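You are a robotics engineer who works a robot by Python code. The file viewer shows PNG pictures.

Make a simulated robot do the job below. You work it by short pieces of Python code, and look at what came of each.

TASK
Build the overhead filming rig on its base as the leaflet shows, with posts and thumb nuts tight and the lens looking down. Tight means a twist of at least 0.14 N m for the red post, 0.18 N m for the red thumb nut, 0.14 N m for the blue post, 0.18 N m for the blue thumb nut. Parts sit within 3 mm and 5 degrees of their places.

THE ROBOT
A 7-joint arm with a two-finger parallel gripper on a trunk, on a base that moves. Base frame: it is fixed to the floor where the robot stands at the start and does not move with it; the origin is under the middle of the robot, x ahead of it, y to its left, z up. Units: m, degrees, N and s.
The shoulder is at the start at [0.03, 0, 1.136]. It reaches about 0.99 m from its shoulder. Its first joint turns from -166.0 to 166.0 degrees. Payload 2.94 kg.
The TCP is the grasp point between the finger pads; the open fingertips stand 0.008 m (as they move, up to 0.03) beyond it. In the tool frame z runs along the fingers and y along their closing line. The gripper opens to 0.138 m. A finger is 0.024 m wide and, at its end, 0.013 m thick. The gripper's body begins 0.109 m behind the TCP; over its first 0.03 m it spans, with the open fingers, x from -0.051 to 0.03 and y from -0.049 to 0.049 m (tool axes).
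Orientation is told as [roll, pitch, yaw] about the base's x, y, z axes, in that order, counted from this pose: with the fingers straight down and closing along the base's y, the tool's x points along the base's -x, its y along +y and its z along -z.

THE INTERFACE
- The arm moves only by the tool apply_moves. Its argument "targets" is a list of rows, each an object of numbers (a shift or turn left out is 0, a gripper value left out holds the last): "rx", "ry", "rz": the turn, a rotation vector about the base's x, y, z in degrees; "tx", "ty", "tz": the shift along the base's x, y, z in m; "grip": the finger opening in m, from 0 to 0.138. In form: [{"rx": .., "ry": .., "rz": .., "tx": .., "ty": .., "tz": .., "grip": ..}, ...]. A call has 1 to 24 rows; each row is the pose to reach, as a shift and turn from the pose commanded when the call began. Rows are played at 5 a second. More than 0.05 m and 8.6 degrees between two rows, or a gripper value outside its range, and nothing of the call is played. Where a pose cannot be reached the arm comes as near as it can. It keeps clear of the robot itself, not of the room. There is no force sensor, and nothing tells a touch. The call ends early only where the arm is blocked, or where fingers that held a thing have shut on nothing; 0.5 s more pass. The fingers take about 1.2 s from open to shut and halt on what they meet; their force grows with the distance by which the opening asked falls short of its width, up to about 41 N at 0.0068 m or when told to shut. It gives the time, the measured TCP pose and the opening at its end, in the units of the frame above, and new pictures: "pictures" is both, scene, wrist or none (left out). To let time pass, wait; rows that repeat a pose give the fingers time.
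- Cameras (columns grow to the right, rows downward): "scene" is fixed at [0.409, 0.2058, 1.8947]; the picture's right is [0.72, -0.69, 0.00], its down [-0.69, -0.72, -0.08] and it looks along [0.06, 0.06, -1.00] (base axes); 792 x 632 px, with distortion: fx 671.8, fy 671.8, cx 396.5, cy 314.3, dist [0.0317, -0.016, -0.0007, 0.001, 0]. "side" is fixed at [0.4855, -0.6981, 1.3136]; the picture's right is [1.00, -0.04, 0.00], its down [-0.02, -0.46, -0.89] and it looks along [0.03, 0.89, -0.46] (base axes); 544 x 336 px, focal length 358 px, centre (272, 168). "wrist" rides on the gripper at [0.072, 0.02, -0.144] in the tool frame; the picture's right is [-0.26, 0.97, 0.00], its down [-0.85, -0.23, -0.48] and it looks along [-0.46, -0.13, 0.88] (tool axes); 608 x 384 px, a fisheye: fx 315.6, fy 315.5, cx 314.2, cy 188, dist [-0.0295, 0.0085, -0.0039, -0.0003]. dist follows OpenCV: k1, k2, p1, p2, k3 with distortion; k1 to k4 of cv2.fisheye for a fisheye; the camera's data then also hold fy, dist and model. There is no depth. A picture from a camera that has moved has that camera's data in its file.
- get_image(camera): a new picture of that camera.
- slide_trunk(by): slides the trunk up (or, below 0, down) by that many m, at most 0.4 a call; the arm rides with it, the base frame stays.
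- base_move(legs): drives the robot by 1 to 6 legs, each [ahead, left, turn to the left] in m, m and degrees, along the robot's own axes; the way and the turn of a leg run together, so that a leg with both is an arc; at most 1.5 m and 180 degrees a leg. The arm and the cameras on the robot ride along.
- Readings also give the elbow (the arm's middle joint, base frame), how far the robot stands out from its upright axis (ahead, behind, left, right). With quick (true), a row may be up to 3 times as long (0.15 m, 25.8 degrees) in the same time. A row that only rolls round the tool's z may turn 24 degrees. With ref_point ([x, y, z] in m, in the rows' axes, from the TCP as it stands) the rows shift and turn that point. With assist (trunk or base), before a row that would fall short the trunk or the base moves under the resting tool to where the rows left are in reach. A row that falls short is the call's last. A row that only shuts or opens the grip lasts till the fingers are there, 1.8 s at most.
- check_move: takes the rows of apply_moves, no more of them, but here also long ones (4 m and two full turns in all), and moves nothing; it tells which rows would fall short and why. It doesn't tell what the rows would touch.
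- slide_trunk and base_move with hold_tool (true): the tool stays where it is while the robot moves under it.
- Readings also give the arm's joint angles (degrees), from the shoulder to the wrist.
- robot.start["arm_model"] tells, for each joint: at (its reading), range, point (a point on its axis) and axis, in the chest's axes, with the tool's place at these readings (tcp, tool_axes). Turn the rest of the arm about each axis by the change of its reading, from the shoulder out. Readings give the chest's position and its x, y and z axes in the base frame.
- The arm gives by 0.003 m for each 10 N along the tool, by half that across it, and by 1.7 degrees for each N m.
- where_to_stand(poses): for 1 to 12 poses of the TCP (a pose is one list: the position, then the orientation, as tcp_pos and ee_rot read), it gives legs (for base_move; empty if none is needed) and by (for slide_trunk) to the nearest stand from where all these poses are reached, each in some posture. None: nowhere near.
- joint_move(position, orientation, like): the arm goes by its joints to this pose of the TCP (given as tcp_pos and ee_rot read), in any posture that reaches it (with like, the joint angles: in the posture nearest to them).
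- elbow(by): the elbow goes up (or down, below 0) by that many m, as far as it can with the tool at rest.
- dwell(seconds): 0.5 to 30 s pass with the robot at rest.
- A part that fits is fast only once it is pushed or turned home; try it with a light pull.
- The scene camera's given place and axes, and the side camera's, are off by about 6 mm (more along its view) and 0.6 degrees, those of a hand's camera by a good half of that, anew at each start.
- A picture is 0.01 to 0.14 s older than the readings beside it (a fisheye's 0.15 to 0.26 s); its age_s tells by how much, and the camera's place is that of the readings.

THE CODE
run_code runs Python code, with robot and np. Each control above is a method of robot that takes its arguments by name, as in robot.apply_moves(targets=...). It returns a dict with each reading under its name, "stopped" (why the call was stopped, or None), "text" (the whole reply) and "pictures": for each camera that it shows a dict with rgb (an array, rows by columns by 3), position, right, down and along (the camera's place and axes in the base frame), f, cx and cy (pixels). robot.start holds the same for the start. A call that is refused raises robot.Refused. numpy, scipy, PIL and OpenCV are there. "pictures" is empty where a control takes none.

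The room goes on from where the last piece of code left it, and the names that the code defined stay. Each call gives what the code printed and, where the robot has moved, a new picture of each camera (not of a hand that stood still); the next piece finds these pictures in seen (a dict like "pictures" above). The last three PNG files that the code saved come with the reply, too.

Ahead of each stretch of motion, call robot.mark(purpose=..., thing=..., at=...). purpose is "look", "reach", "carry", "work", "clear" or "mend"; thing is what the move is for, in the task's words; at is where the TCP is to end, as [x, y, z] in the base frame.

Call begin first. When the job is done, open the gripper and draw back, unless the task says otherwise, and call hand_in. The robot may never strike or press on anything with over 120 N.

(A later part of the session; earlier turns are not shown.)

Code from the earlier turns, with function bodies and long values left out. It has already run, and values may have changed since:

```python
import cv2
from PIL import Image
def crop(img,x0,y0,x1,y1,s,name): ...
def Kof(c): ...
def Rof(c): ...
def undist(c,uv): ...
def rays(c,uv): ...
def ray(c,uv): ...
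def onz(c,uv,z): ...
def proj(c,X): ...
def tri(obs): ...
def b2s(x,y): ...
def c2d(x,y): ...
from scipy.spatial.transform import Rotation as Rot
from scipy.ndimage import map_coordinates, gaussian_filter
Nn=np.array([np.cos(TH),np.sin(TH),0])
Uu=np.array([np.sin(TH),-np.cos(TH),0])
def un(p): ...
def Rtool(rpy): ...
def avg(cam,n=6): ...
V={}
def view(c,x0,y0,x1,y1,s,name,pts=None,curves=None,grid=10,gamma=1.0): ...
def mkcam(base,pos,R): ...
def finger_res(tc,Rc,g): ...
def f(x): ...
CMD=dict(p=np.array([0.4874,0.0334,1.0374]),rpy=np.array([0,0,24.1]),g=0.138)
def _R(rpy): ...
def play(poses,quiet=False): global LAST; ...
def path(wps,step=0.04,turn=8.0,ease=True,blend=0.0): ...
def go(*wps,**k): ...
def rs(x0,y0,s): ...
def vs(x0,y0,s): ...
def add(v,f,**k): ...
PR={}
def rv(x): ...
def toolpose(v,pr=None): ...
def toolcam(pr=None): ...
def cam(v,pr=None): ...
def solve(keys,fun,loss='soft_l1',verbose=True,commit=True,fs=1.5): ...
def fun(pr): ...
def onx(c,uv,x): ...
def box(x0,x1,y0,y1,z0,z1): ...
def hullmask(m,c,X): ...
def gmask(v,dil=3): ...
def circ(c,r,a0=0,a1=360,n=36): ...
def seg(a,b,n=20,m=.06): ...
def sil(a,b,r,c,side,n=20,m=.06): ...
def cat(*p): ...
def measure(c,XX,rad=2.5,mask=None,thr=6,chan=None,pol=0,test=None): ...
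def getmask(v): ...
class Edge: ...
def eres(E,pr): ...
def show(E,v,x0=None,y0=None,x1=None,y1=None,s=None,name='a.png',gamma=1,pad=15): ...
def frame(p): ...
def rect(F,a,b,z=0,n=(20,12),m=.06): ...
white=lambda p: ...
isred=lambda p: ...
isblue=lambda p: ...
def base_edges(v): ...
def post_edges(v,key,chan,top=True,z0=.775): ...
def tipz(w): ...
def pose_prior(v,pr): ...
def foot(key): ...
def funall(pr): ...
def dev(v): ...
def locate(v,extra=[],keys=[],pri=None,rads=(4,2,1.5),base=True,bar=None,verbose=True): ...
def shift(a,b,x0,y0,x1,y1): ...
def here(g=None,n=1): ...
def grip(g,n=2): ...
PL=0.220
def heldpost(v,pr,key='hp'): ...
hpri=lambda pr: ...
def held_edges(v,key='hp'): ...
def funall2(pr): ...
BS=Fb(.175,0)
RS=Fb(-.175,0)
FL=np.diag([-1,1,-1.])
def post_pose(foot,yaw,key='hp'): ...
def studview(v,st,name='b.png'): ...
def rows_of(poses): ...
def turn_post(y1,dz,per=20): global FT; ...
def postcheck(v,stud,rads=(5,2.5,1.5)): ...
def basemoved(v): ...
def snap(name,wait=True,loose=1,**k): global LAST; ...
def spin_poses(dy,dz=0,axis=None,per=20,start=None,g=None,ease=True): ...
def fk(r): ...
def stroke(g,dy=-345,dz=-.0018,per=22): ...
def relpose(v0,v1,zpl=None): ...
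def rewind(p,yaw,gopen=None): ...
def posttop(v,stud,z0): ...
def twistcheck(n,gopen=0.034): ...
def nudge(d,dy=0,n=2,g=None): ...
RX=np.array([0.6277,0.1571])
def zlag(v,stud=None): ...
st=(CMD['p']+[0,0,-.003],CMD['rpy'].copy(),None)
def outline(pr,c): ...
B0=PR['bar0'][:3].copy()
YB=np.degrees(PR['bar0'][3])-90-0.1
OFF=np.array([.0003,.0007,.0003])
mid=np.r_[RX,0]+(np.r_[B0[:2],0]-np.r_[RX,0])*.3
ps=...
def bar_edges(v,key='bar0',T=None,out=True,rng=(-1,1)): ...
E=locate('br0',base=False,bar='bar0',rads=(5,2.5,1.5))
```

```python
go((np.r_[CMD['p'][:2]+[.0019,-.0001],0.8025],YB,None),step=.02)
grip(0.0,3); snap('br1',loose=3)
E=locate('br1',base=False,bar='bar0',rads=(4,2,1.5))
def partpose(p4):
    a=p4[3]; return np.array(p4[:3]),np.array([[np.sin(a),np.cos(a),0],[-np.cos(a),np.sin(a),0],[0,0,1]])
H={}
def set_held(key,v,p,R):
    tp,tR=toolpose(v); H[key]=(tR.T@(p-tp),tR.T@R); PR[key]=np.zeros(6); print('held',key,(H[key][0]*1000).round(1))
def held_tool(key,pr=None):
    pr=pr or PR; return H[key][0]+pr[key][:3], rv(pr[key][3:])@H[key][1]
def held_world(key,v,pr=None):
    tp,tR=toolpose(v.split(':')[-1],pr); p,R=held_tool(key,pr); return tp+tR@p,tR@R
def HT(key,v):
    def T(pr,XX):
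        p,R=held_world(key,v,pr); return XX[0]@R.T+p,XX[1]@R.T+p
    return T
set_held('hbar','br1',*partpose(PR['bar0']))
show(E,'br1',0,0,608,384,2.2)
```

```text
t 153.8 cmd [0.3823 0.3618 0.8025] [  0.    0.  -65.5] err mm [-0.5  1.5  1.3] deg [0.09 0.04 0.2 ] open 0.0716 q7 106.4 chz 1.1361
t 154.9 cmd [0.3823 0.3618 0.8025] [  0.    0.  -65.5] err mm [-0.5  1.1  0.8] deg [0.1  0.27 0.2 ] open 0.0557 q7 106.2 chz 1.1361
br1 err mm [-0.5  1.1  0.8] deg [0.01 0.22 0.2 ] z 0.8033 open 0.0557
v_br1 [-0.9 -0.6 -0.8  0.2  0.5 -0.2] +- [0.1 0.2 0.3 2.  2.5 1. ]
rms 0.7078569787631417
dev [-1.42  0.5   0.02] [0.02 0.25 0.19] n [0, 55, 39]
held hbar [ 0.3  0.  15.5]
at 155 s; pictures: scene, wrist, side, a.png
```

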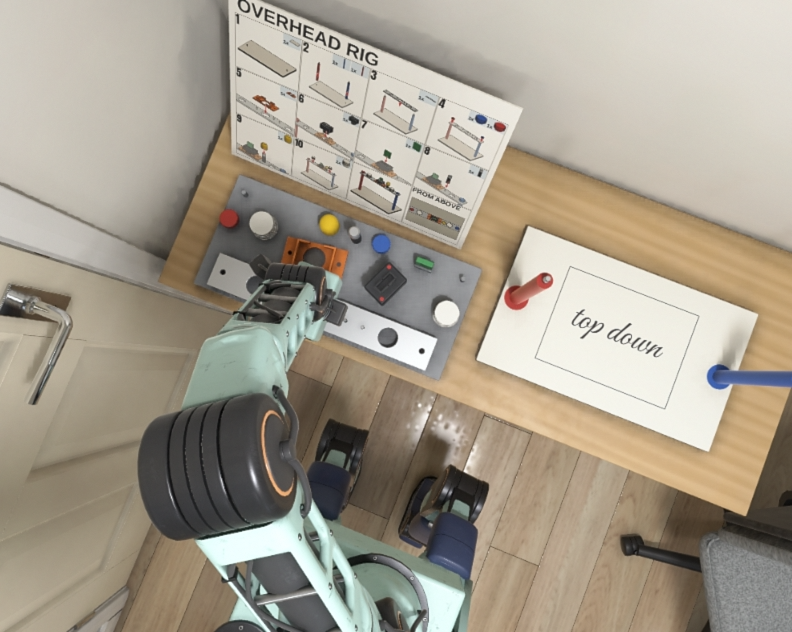

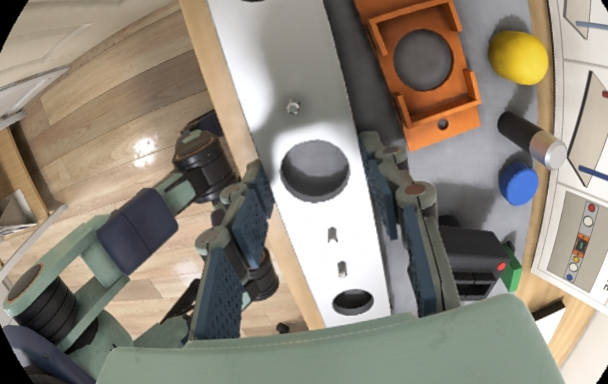

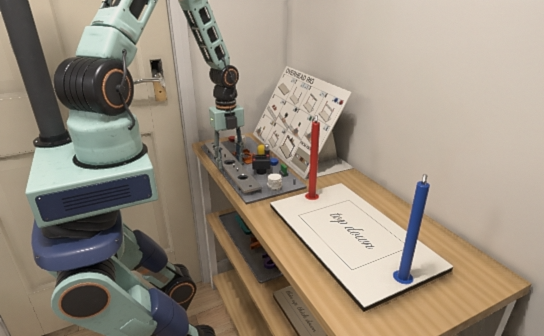

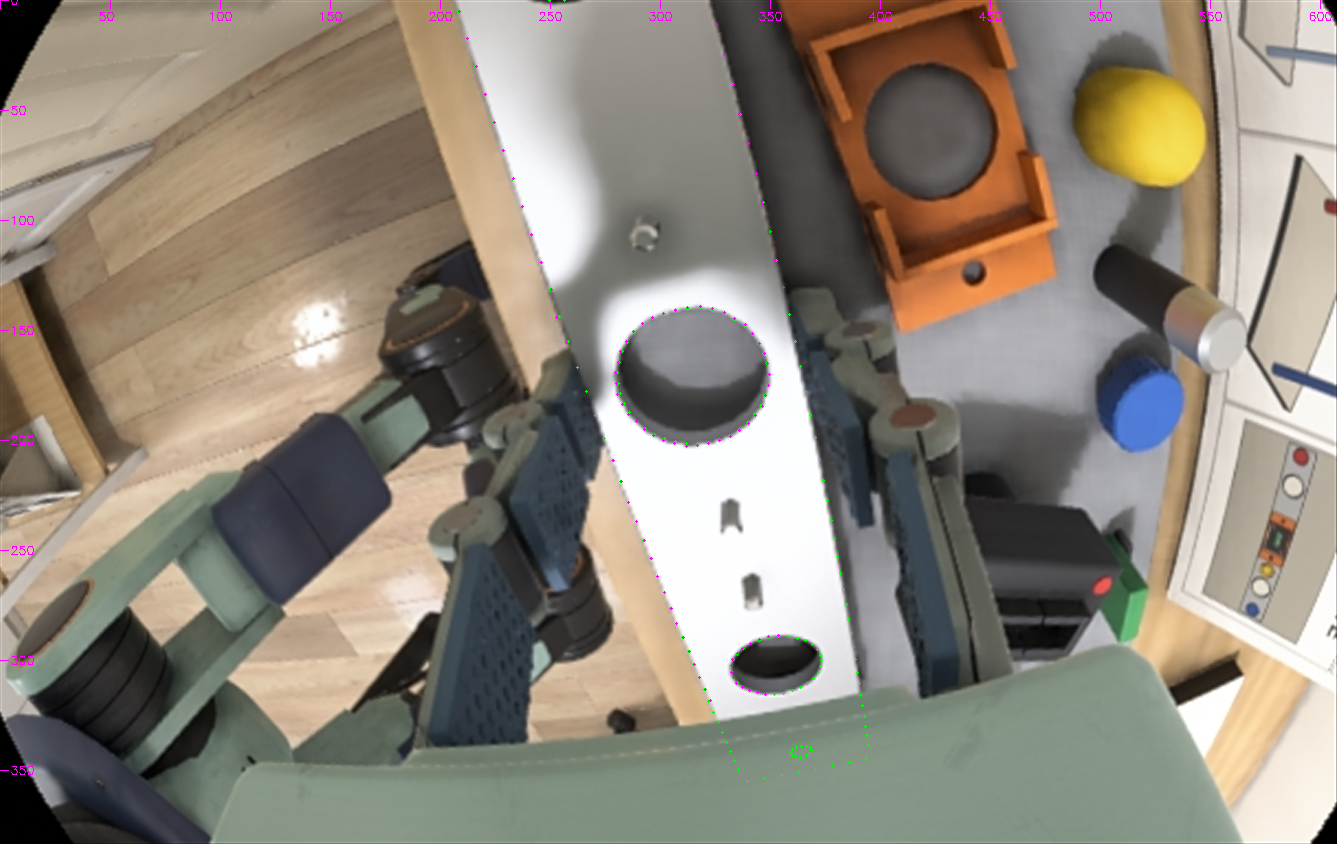

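```python
def tool_for(key,p,R,yawhint):
    hp_,hR=held_tool(key); tR=R@hR.T; tp=p-tR@hp_
    rpy=Rot.from_matrix(tR@FL).as_euler('xyz',degrees=True); rpy[2]+=360*round((yawhint-rpy[2])/360); return tp,rpy
ZT=PR['base'][2]+PL
PR['bar1']=np.r_[PR['base'][:2],ZT+.008,PR['base'][3]]
tp,trpy=tool_for('hbar',*partpose(PR['bar1']),YB); print(tp,trpy)
robot.mark(purpose='carry',thing='crossbar',at=[float(x) for x in tp])
trpy=trpy-[0,0,.15]; p0=CMD['p'].copy(); hv=tp-OFF+[0,0,.024]
m=p0+Uu*.22+Nn*.01; m[2]=1.06
def chain(*legs):
    sv={k:(v.copy() if hasattr(v,'copy') else v) for k,v in CMD.items()}; out=[]
    for wps,k in legs:
        out+=path(wps,**k); CMD['p']=out[-1][0].copy(); CMD['rpy']=out[-1][1].copy()
    CMD.update(sv); return out
ps=chain(([(p0+[0,0,.02],YB,None)],dict(step=.01,ease=False)),([(p0+[0,0,.09],YB,None),(m,YB,None),(hv+[0,0,.035],trpy,None),(hv,trpy,None)],dict(step=.036,blend=.035)))
print(len(ps),robot.check_move(targets=rows_of(ps[-24:]))['text'])
play(ps); snap('br2')
```

```text
[ 0.7    -0.0009  1.0179] [ -0.22     0.1236 -65.3029]
21 every row is in reach
t 160.1 cmd [ 0.6997 -0.0016  1.0416] [ -0.2   0.1 -65.5] err mm [0.8 1.3 0.3] deg [ 0.12 -0.08  0.25] open 0.0557 q7 49.1 chz 1.1365
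br2 err mm [0.6 1.3 0.7] deg [ 0.12 -0.08  0.25] z 1.0423 open 0.0557
at 161 s; pictures: scene, wrist, side
```

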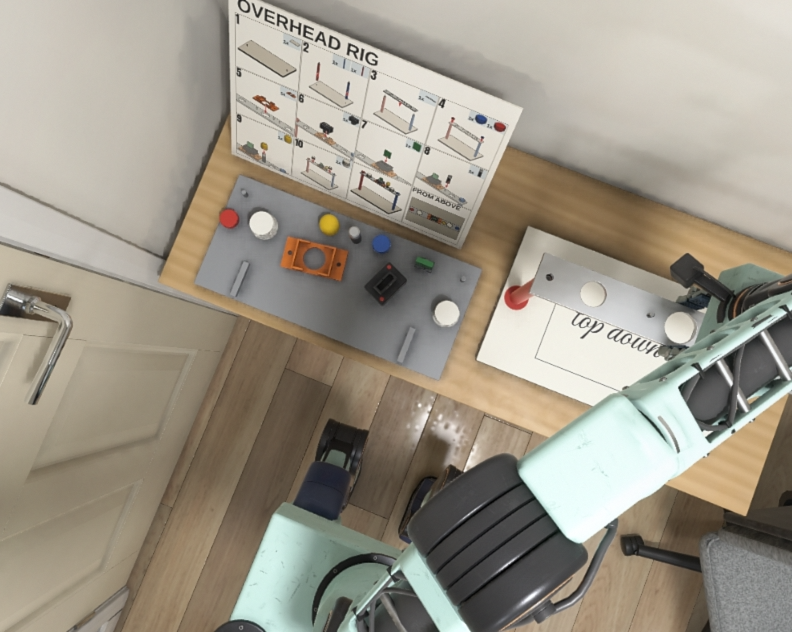

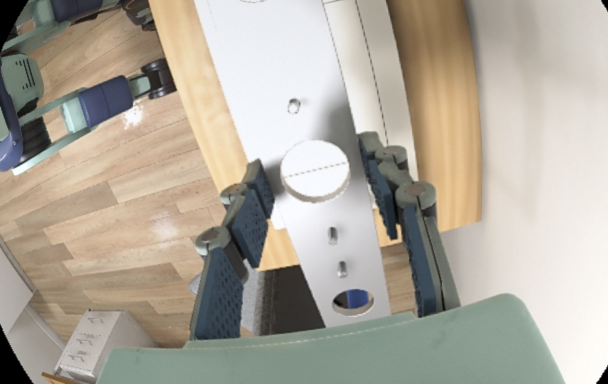

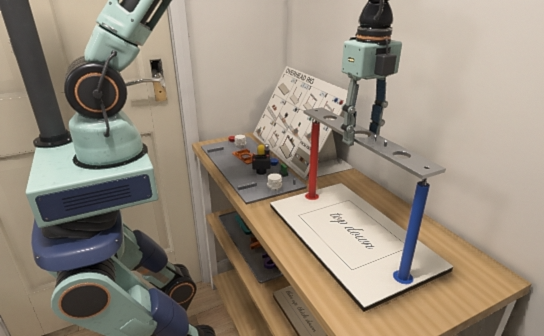

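```python
class Ridge(Edge):
    def meas(s,rad=2.5):
        c=cam(s.v); XX=s.f(PR,c); u=proj(c,XX[0]); t=proj(c,XX[1])-u; t/=np.linalg.norm(t,axis=1)[:,None]+1e-12; nn=np.c_[-t[:,1],t[:,0]]
        img=c['rgb'].astype(np.float32).mean(2); ss=np.arange(-rad-2.5,rad+2.51,.25); prof=0
        for o in np.linspace(-2.5,2.5,7):
            q=(u[:,None]+nn[:,None]*ss[None,:,None]+t[:,None]*o).astype(np.float32); prof=prof+cv2.remap(img,q[...,0],q[...,1],cv2.INTER_CUBIC)/7
        g=-gaussian_filter(prof,(0,2)); k=g[:,10:-10].argmax(1)+10; i=np.arange(len(k)); a,b,d=g[i,k-1],g[i,k],g[i,k+1]
        off=ss[k]+.125*(a-d)/np.minimum(a-2*b+d,-1e-9); l,r=prof[i,k-9],prof[i,k+9]
        ok=(b>=a)&(b>=d)&(np.minimum(l,r)+b>12)&(abs(l-r)<12)&(l>130); m=u+nn*np.where(ok,off,0)[:,None]
        Hh,Ww=img.shape; ok&=(m[:,0]>4)&(m[:,0]<Ww-5)&(m[:,1]>4)&(m[:,1]<Hh-5); mk=getmask(s.v)
        if mk is not None: ok&=mk[np.clip(m[:,1].round().astype(int),0,Hh-1),np.clip(m[:,0].round().astype(int),0,Ww-1)]==0
        s.m,s.n,s.ok=m,nn,ok; return s
PR['rd']=np.array([.112,.081,0,0])
def rline(pr,c):
    F=frame(pr['base']); d=pr['rd']; return rect(lambda u,n,z=0:F(u+d[2],n+d[3],z),d[0],d[1],n=(24,20),m=.04)
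E=[Ridge(v,rline) for v in ['S','bs0','bs9','bs15a','bs13','rs7','rs8','rs4b']]
for e in E: e.meas(2)
solve(['rd'],lambda pr:eres(E,pr))
def hidden_by_bar(c,X,p,R,mg=.003):
    o=(c['position']-p)@R; d=(X-p)@R-o; t=-o[2]/d[:,2]; q=o+d*t[:,None]; t2=(-.008-o[2])/d[:,2]; q2=o+d*t2[:,None]
    def solid(q):
        s=(abs(q[:,0])<.192+mg)&(abs(q[:,1])<.028+mg)
        for u,r in ((0,.0195),(.116,.016),(-.116,.016)): s&=np.hypot(q[:,0]-u,q[:,1])>r-mg
        return s
    return (solid(q)|solid(q2))&(t<1)
def barcheck(v):
    PR.setdefault('v_'+v,np.zeros(6)); solve(['v_'+v],lambda pr:pose_prior(v,pr),verbose=False); h0=PR['hbar'].copy()
    Eb=base_edges(v)+[Ridge(v,rline),Edge(v,lambda pr,c:cat(*[sil(BS+[0,0,.05],BS+[0,0,.22],.0107,c,s,n=60) for s in (-1,1)]))]
    Eh=bar_edges(v,None,HT('hbar',v)); Ef=bar_edges('S:'+v,None,HT('hbar',v))+bar_edges('D:'+v,None,HT('hbar',v),out=False)
    for rad in (4,2,1.3):
        for e in Eb+Eh+Ef: e.meas(rad if e.v==v else min(rad,2))
        for e in Eb: e.ok&=~hidden_by_bar(cam(v),e.f(PR,cam(v))[0],*held_world('hbar',v))
        for e in Ef[:3]: e.ok&=(e.f(PR,None)[0]-PR['base'][:3])@Uu<-.02
        solve(['v_'+v,'hbar'],lambda pr:np.r_[eres(Eb+Eh+Ef,pr),pose_prior(v,pr),(pr['hbar']-h0)/[.0005,.0005,.0005,.01,.005,.005]],verbose=rad<1.5)
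    p,R=held_world('hbar',v); print('dev',*dev(v),[int(e.ok.sum()) for e in Eb+Eh+Ef]); o=[]
    for s,st in ((-1,RS),(1,BS)): o.append(un(p+R@[s*.175,0,0]-st-[0,0,PL])); print('hole top - post top (u,n,z)',(o[-1]*1000).round(1))
    return Eb+Eh+Ef,o
E,o=barcheck('br2'); show(E,'br2',150,0,480,340,3)
def tops(v):
    o=[]
    for k,s_ in (('S',RS),('D',RS),('D',BS)):
        x,y=proj(cam(k),s_+[0,0,.23])[0].astype(int); o.append(view(cam(k+':'+v),x-22,y-20,x+22,y+20,11,None,gamma=.7,pts=proj(cam(k),[s_+[0,0,z] for z in (.22,.237,.252)])))
    return np.hstack(o)
Image.fromarray(np.vstack([tops('br1'),tops('br2')])).save('b.png')
```

```text
rd [111.7  81.2  -0.    0. ] +- [0. 0. 0. 0.]
rms 0.27900303743250654
v_br2 [-0.   0.9 -0.8 -6.1  2.   0.5] +- [0.2 0.2 0.3 1.  0.8 0.9]
hbar [ 0.  -0.2 -0.3  8.2  5.  -0.4] +- [0.2 0.1 0.3 8.9 1.6 1.2]
rms 0.7416816809272267
dev [ 0.5842  2.1739 -0.1246] [-0.2304  0.0358  0.2791] [29, 0, 0, 22, 7, 0, 49, 24, 12, 33, 45, 22, 85]
hole top - post top (u,n,z) [-1.2  0.2 32.1]
hole top - post top (u,n,z) [-1.2  1.1 31.6]
at 161 s; pictures: a.png, b.png
```

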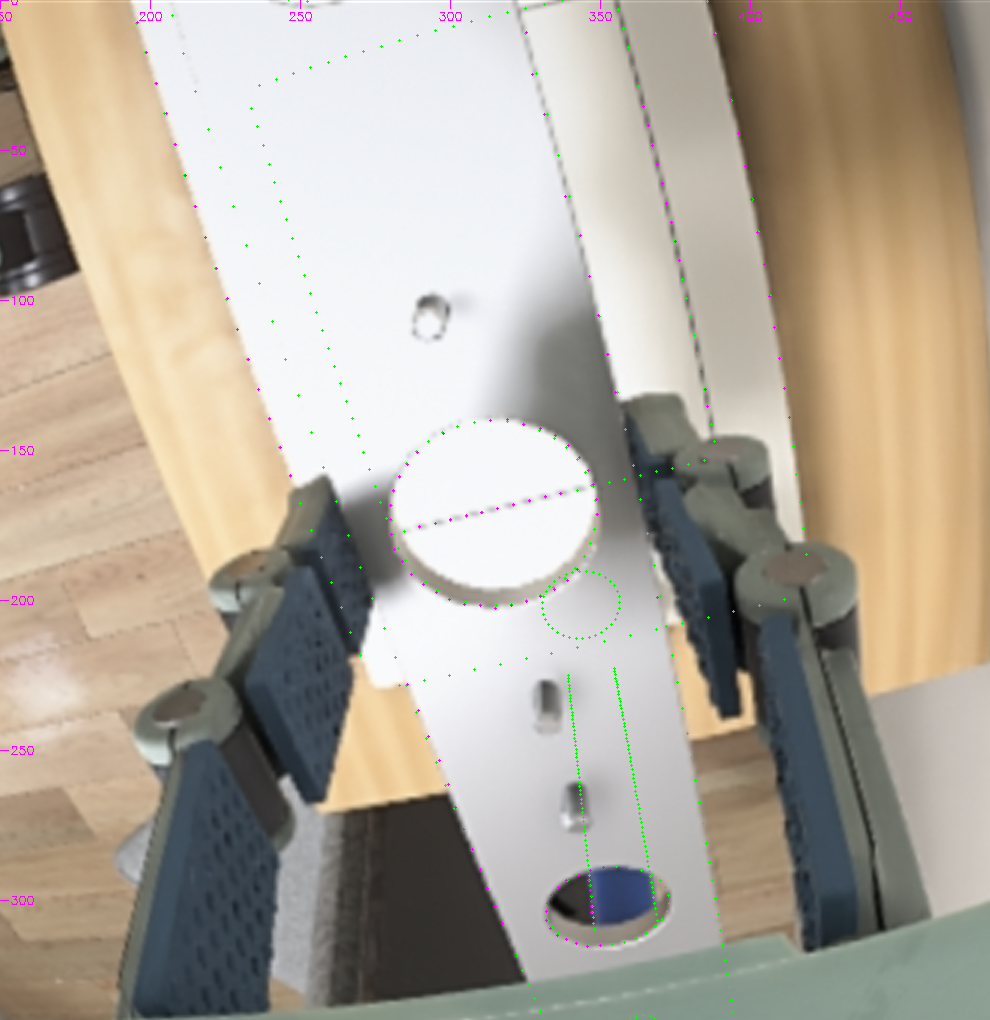

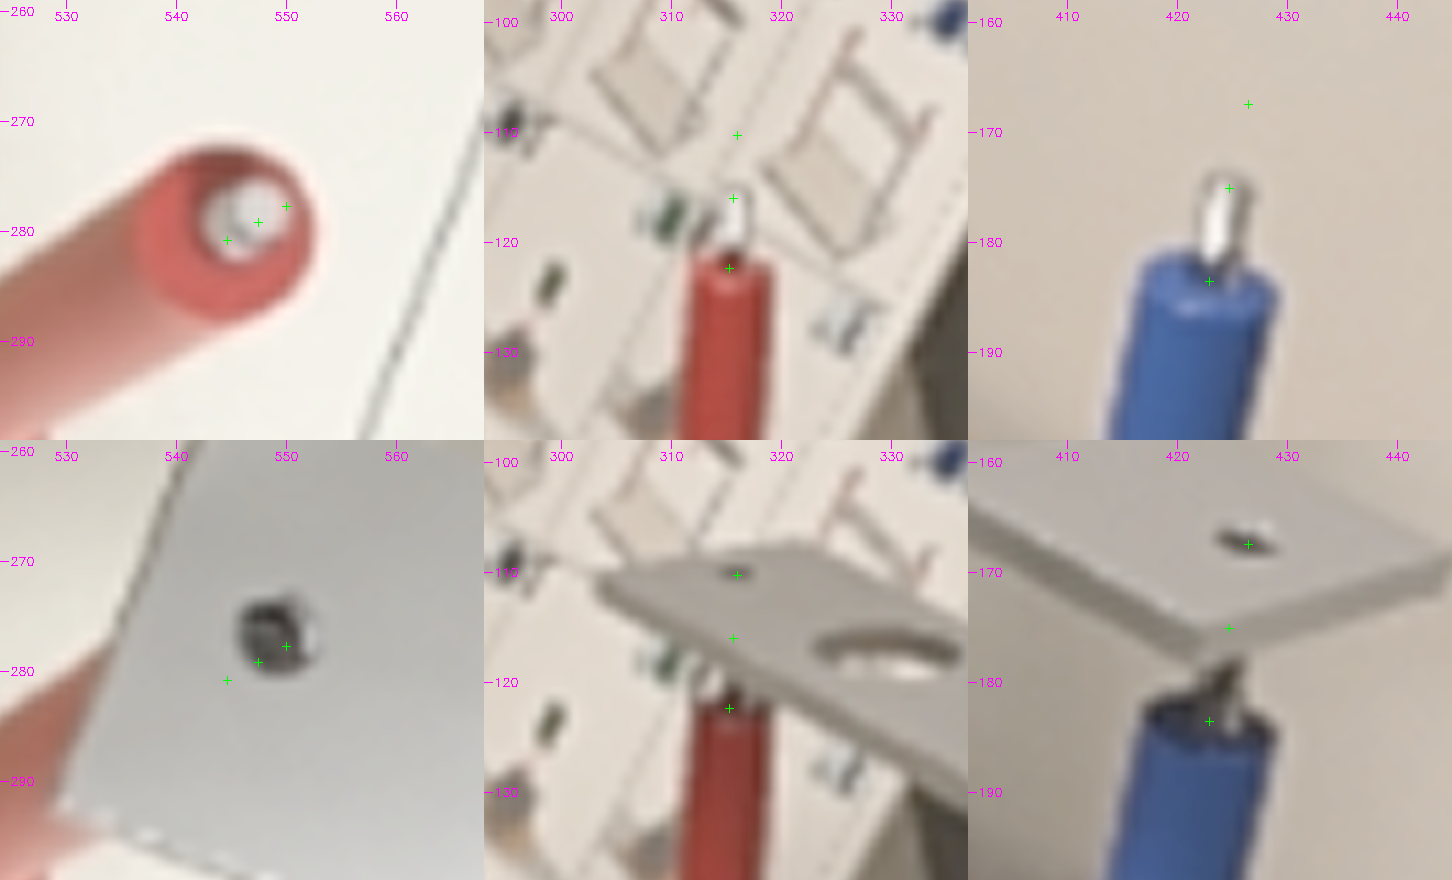

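```python
for nm,st in (('red',RS),('blue',BS)):
    PR['tmp']=np.r_[st[:2],ZT,.0108]; t0=PR['tmp'].copy()
    E=post_edges('D:br1','tmp',None,top=False,z0=.9)+post_edges('S:br1','tmp',None,top=nm=='red',z0=.88)
    for rad in (2,1.2):
        for e in E: e.meas(rad)
        solve(['tmp'],lambda pr:np.r_[eres(E,pr),(pr['tmp']-t0)/[.001,.001,.0002,.0003]],verbose=False)
    print(nm,(un(PR['tmp'][:3]-t0[:3])*1000).round(2))
nudge(Uu*.0009-Nn*.0006+[0,0,-.006],dy=-.12); snap('br3'); E,o=barcheck('br3')
```

```text
red [-0.56  0.68 -0.  ]
blue [-0.09  0.27 -0.  ]
t 161.4 cmd [ 0.6995 -0.0026  1.0356] [ -0.2   0.1 -65.6] err mm [0.9 0.4 1. ] deg [ 0.12 -0.08  0.37] open 0.0557 q7 48.8 chz 1.1365
br3 err mm [0.9 0.4 1.2] deg [ 0.12 -0.08  0.37] z 1.0368 open 0.0557
v_br3 [-0.1  1.7 -2.1 -6.1  2.4 -1.2] +- [0.2 0.2 0.3 1.  0.7 0.9]
hbar [ 0.1 -0.3 -0.2 13.2  4.6 -1.1] +- [0.2 0.1 0.3 8.4 1.7 1.2]
rms 0.7851702801619225
dev [ 0.7675  2.1212 -0.8679] [-0.2324  0.0612  0.3029] [31, 0, 0, 31, 7, 0, 48, 23, 12, 29, 46, 22, 83]
hole top - post top (u,n,z) [-0.3 -0.2 25.3]
hole top - post top (u,n,z) [-0.3  0.4 24.8]
at 162 s; pictures: scene, wrist, side
```

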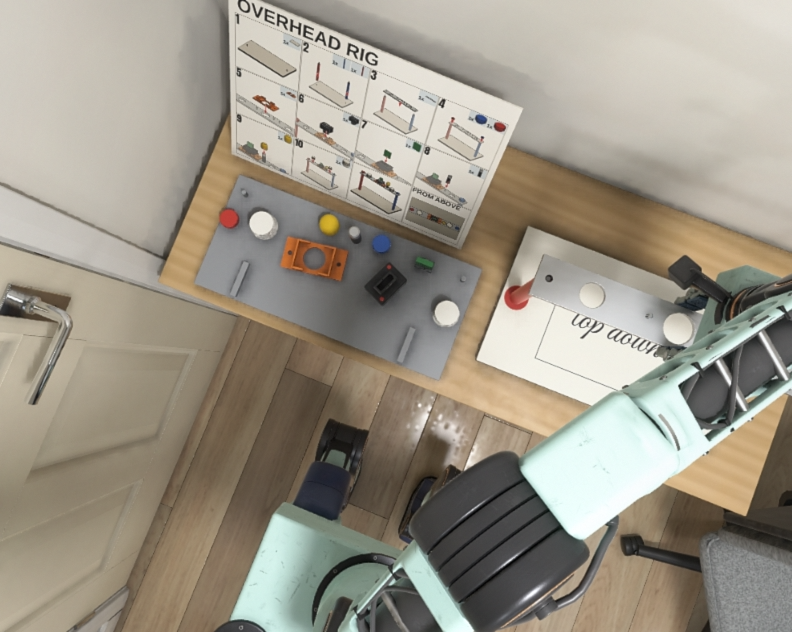

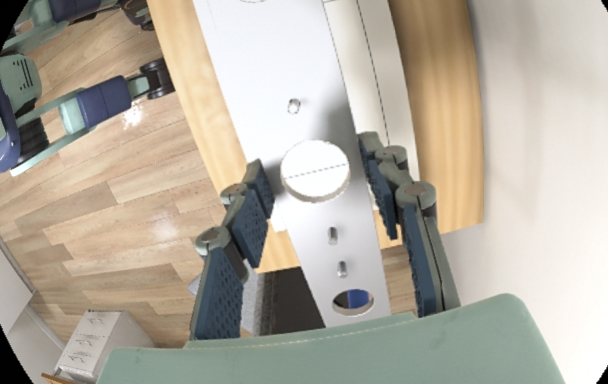

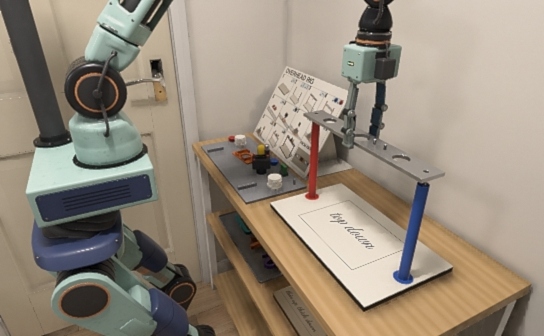

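```python
def descend(dxy,dzs,dy=0,g=None):
    p0=CMD['p']+np.r_[dxy[:2],0]; r=CMD['rpy']+(np.array([0,0,dy]) if np.isscalar(dy) else np.array(dy))
    return play([(p0+[0,0,dz],r,g) for dz in dzs])
descend(Nn*.0003,(-.001,-.003,-.005,-.007),dy=-.12); snap('br4',loose=5); E,o=barcheck('br4'); Image.fromarray(tops('br4')).save('a.png')
```

```text
t 162.9 cmd [ 0.6998 -0.0025  1.0286] [ -0.2   0.1 -65.7] err mm [1.1 0.8 0.3] deg [ 0.12 -0.08  0.49] open 0.0557 q7 48.5 chz 1.1365
br4 err mm [1.3 0.8 0.8] deg [ 0.12 -0.08  0.49] z 1.0294 open 0.0557
v_br4 [-0.8  0.7 -1.6 -6.4  3.4 -0.6] +- [0.2 0.2 0.3 1.1 0.8 0.9]
hbar [ 0.1 -0.2 -0.3 24.9  7.8 -1.6] +- [0.2 0.1 0.3 9.8 1.9 1.3]
rms 0.8018661856488748
dev [ 0.4819  1.5063 -0.7793] [-0.2467  0.1175  0.459 ] [30, 0, 0, 30, 7, 0, 51, 23, 12, 29, 46, 14, 82]
hole top - post top (u,n,z) [ 0.2 -0.6 19.1]
hole top - post top (u,n,z) [ 0.2  0.4 17.4]
at 163 s; pictures: scene, wrist, side, a.png
```

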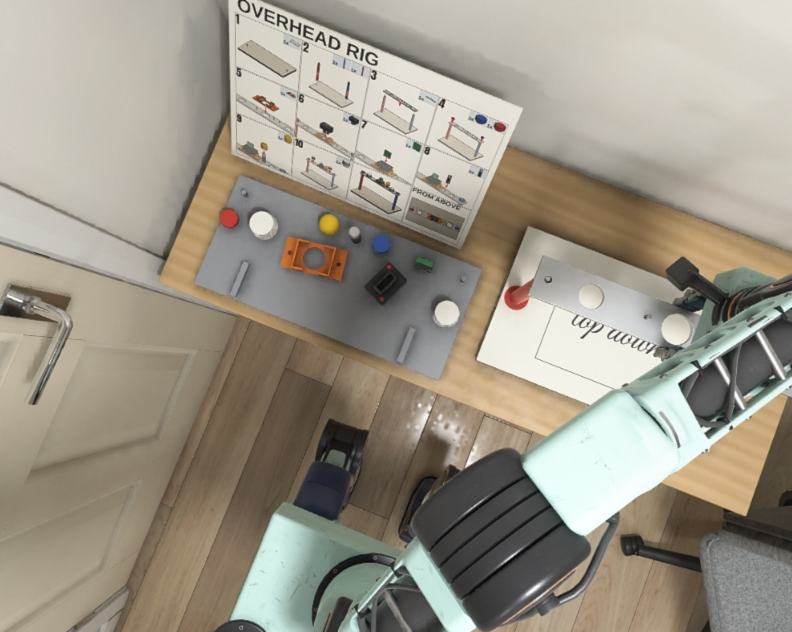

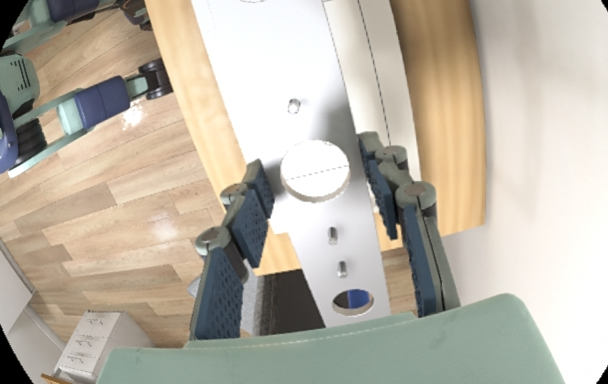

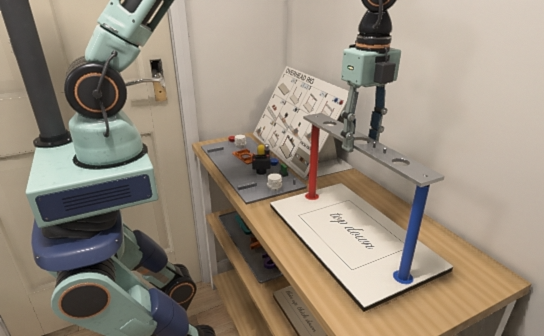

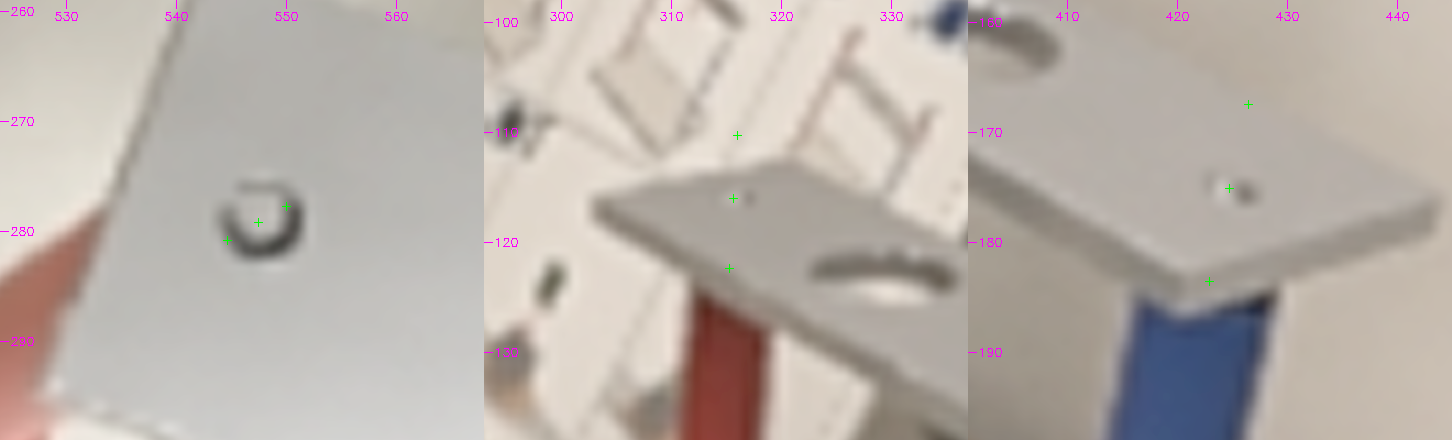

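```python
descend(Nn*.0003-Uu*.0002,(-.002,-.005,-.008,-.011,-.013,-.0145),dy=-.1); snap('br5',loose=8); E,o=barcheck('br5'); Image.fromarray(tops('br5')).save('a.png')
```

```text
t 164.8 cmd [ 0.7    -0.0022  1.0141] [ -0.2   0.1 -65.8] err mm [0.6 1.  9.9] deg [-0.54 -0.81  0.1 ] open 0.0557 q7 49.0 chz 1.1363
br5 err mm [0.5 1.  9.9] deg [-0.45 -0.77  0.1 ] z 1.024 open 0.0557
v_br5 [-0.1  0.7 -2.7 -4.8  3.   1.8] +- [0.2 0.3 0.3 1.1 0.8 0.9]
hbar [ 0.2 -0.2 -0.4 28.5 -1.  -3.2] +- [0.2 0.1 0.3 8.3 2.1 1.3]
rms 0.7781539483079812
dev [0.4555 1.7292 7.1534] [-0.7225 -0.6019  0.2014] [33, 0, 0, 30, 7, 0, 47, 22, 8, 30, 48, 10, 83]
hole top - post top (u,n,z) [-0.1  0.8  8.8]
hole top - post top (u,n,z) [-0.1  0.1 14.7]
at 165 s; pictures: scene, wrist, side, a.png
```

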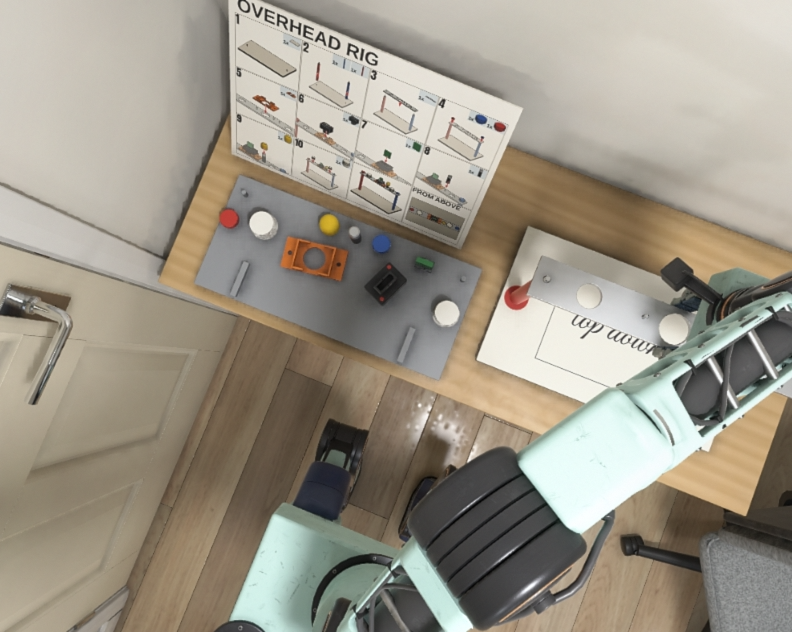

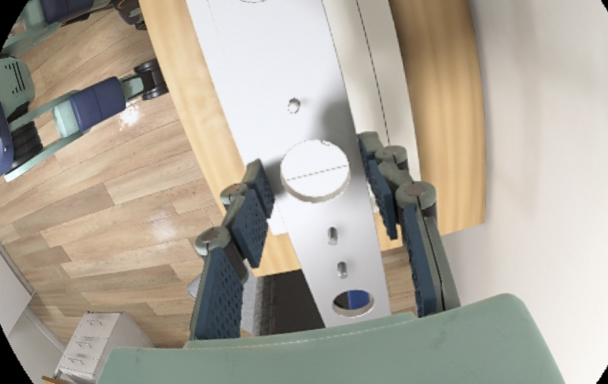

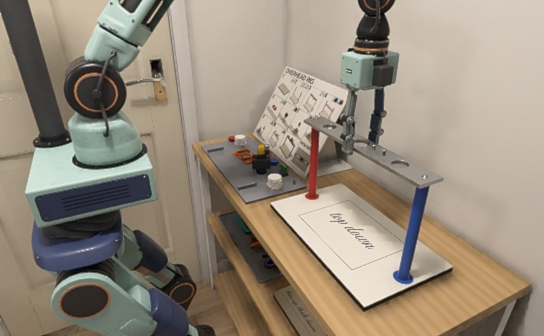

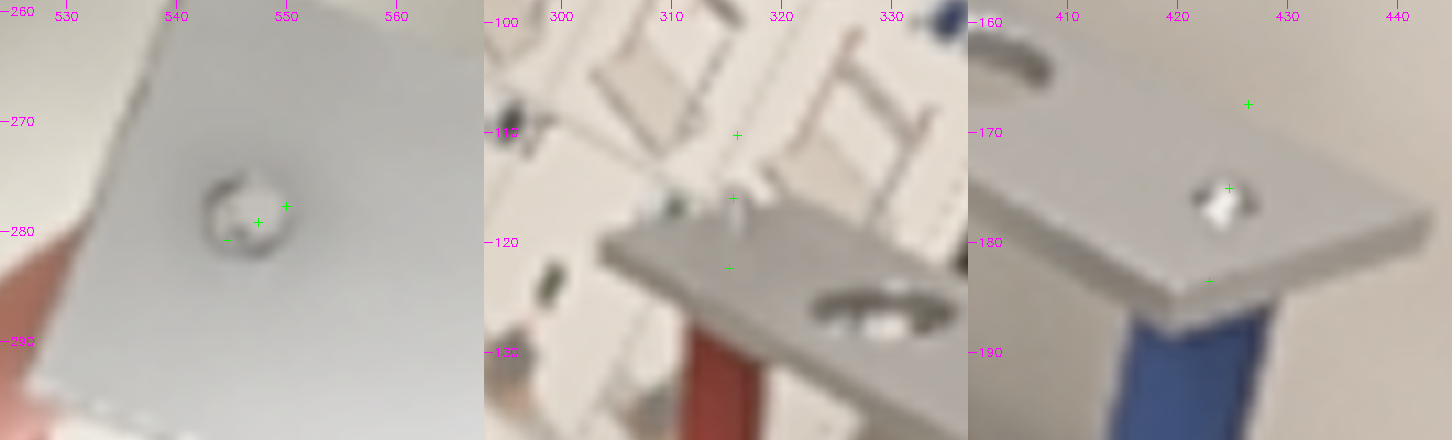

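```python
V['br5']['D']=avg('side',12)
Image.fromarray(np.hstack([view(V[k]['D'],414,168,434,186,24,None,gamma=1.3,grid=2) for k in ['br1','br4','br5']])).save('a.png')
Image.fromarray(np.hstack([view(V['bp0']['W'],305,225,345,265,12,None,gamma=.7),view(V['bp2']['W'],292,160,332,200,12,None,gamma=.7),view(V['rs11b']['W'],295,182,335,222,12,None,gamma=.7)])).save('b.png')
Image.fromarray(np.vstack([view(V[k]['D'],295,100,455,195,7,None) for k in ['br4','br5']])).save('c.png')
```

```text
at 165 s; pictures: a.png, b.png, c.png
```

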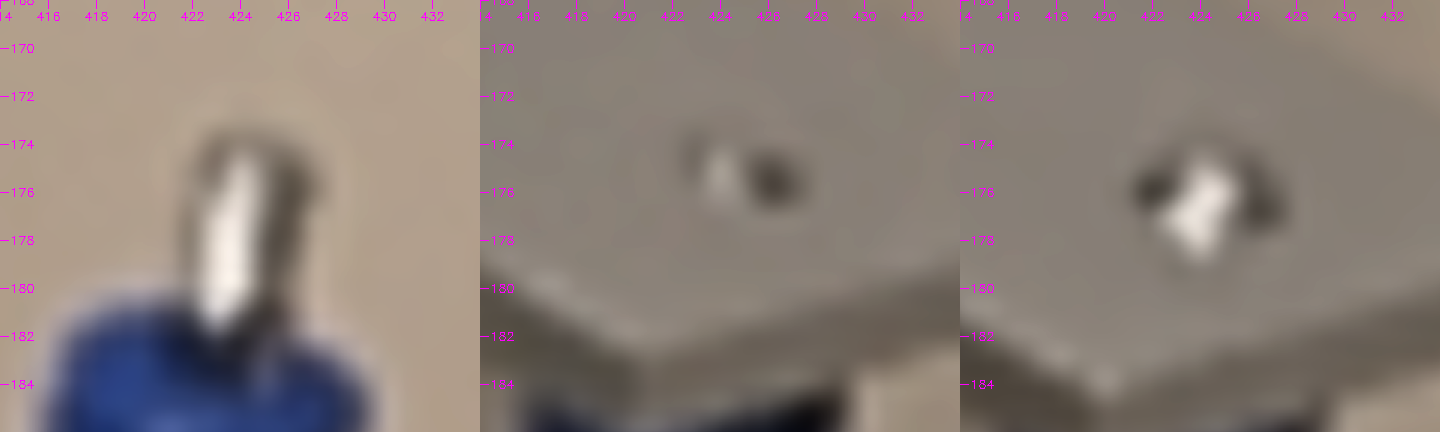

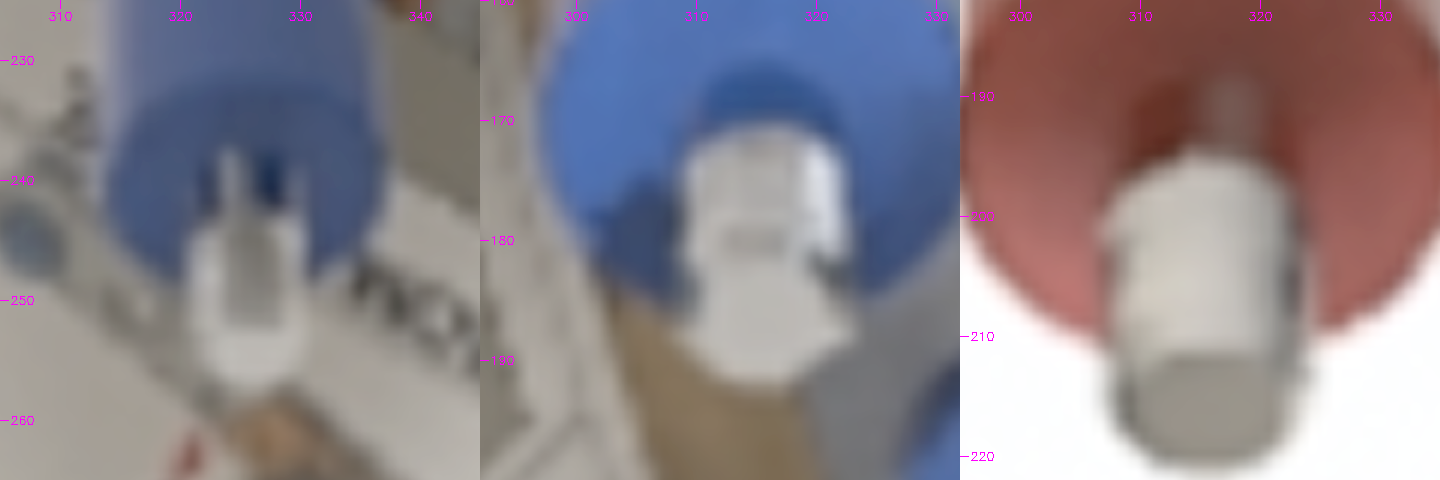

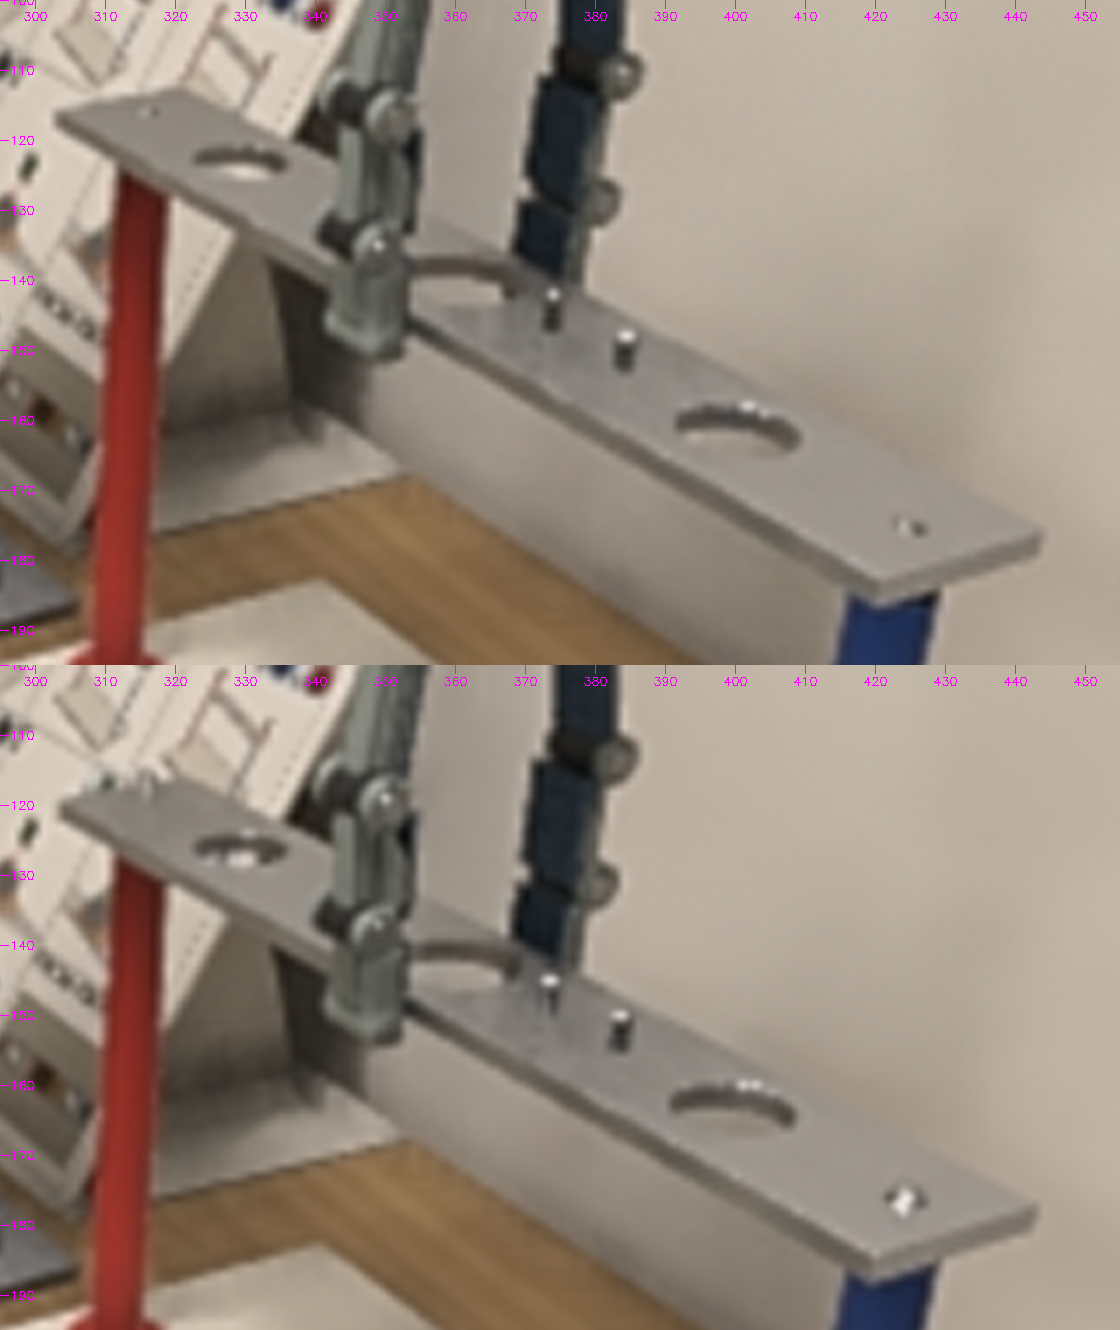

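```python
robot.mark(purpose='work',thing='crossbar',at=[0.700,-0.002,1.018])
p0=CMD['p']+[0,0,.0062]; r0=CMD['rpy'].copy()
play([(p0,r0,None),(p0+Nn*.0010,r0+[0,0,.35],None),(p0+Nn*.0012,r0+[0,0,.4],None)]); snap('br6',loose=8); PR['hbar'][3]=0.01; E,o=barcheck('br6'); Image.fromarray(tops('br6')).save('a.png')
```

```text
t 166.1 cmd [ 0.7011 -0.0017  1.0203] [ -0.2   0.1 -65.4] err mm [-0.1  0.7  3.7] deg [-0.47 -0.23 -0.31] open 0.0557 q7 49.2 chz 1.1347
br6 err mm [-0.1  0.8  3.7] deg [-0.51 -0.14 -0.31] z 1.024 open 0.0557
v_br6 [-0.2  0.7 -2.5 -5.4  2.7  1.3] +- [0.2 0.3 0.3 1.1 0.8 0.9]
hbar [ 0.1 -0.2 -0.3 18.1 -5.8 -2.9] +- [0.2 0.1 0.3 9.1 2.1 1.2]
rms 0.7735937691135557
dev [-0.2735  1.4922  1.1826] [-0.8183  0.0071 -0.2305] [30, 0, 0, 30, 8, 0, 47, 22, 8, 30, 49, 9, 79]
hole top - post top (u,n,z) [-0.1  1.1  8.6]
hole top - post top (u,n,z) [-0.2  0.2 15.1]
at 167 s; pictures: scene, wrist, side, a.png
```

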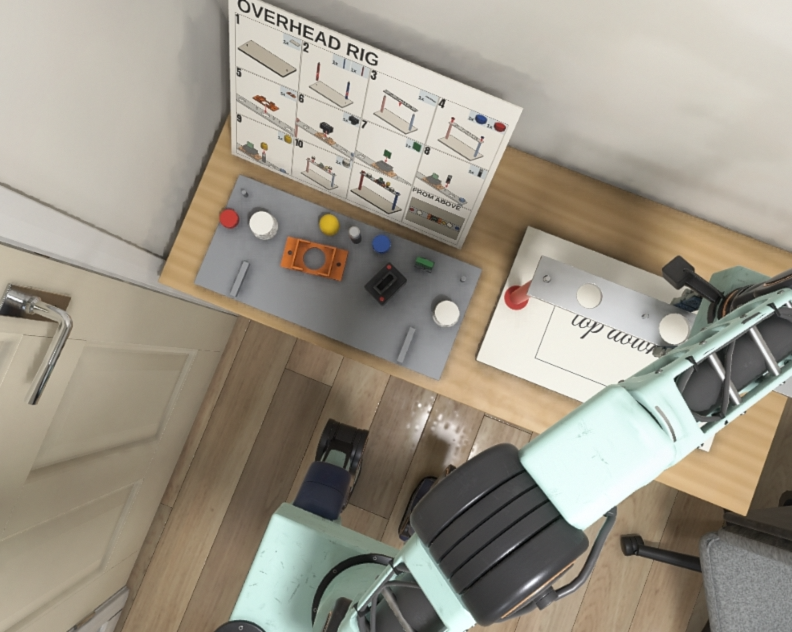

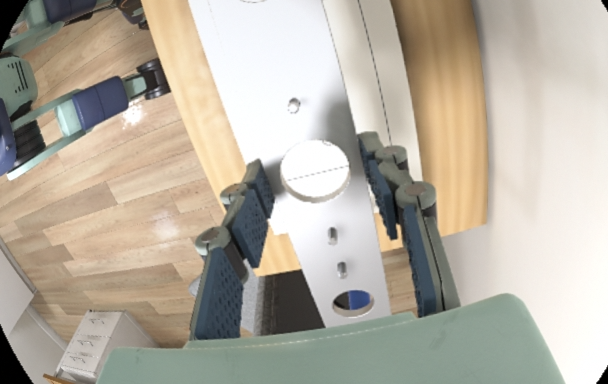

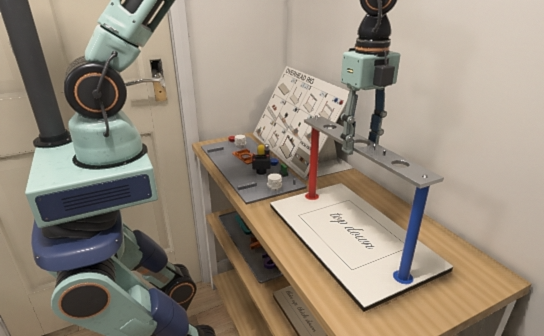

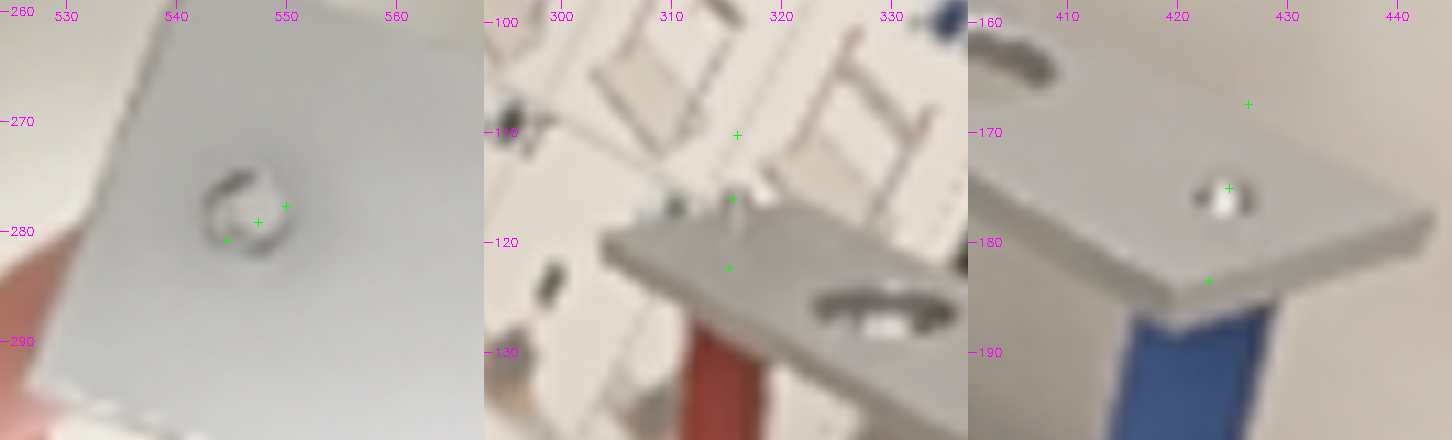

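```python
play([(p0,r0,None),(p0-Nn*.0012,r0+[0,0,-.4],None),(p0-Nn*.0014,r0+[0,0,-.5],None)]); snap('br7',loose=8); PR['hbar'][3]=0.01; E,o=barcheck('br7'); Image.fromarray(tops('br7')).save('a.png')
if o[1][2]>.012:
    play([(p0-Nn*.0005+Uu*.0015,r0+[0,0,-.2],None),(p0+Uu*.002,r0,None)]); snap('br8',loose=8); PR['hbar'][3]=0.01; E,o=barcheck('br8'); Image.fromarray(tops('br8')).save('b.png')
```

```text
t 167.3 cmd [ 0.6987 -0.0028  1.0203] [ -0.2   0.1 -66.3] err mm [1.7 1.8 3.7] deg [-0.43 -0.32  0.59] open 0.0557 q7 49.1 chz 1.136
br7 err mm [1.6 1.8 3.7] deg [-0.43 -0.32  0.59] z 1.024 open 0.0557
v_br7 [-0.1  0.8 -2.2 -5.1  3.   2.4] +- [0.2 0.3 0.3 1.1 0.8 0.9]
hbar [ 0.1 -0.2 -0.2 18.1 -9.  -2.8] +- [0.2 0.1 0.3 9.1 2.  1.2]
rms 0.790729413013865
dev [1.4898 2.5905 1.4542] [-0.7181 -0.1494  0.7293] [30, 0, 0, 30, 8, 0, 47, 23, 9, 30, 49, 13, 81]
hole top - post top (u,n,z) [-0.4  0.5  8.3]
hole top - post top (u,n,z) [-0.5 -0.1 15.8]
t 168.5 cmd [ 0.7008 -0.004   1.0203] [ -0.2   0.1 -65.8] err mm [-0.1  2.7  3.7] deg [-0.25 -0.24  0.09] open 0.0557 q7 49.0 chz 1.1354
br8 err mm [-0.1  2.7  3.7] deg [-0.25 -0.24  0.09] z 1.024 open 0.0557
v_br8 [-0.1  0.7 -2.3 -7.6  2.6  2. ] +- [0.2 0.3 0.3 1.1 0.8 0.9]
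hbar [ 0.1 -0.2 -0.2 17.7 -7.3 -2.8] +- [0.2 0.1 0.3 9.1 2.  1.3]
rms 0.8042051480066633
dev [-0.227   3.372   1.3479] [-0.6784 -0.0924  0.2071] [30, 0, 0, 30, 7, 0, 48, 22, 9, 30, 49, 11, 79]
hole top - post top (u,n,z) [0.2 0.7 8.7]
hole top - post top (u,n,z) [ 0.1 -0.  15.2]
at 169 s; pictures: scene, wrist, side, a.png, b.png
```

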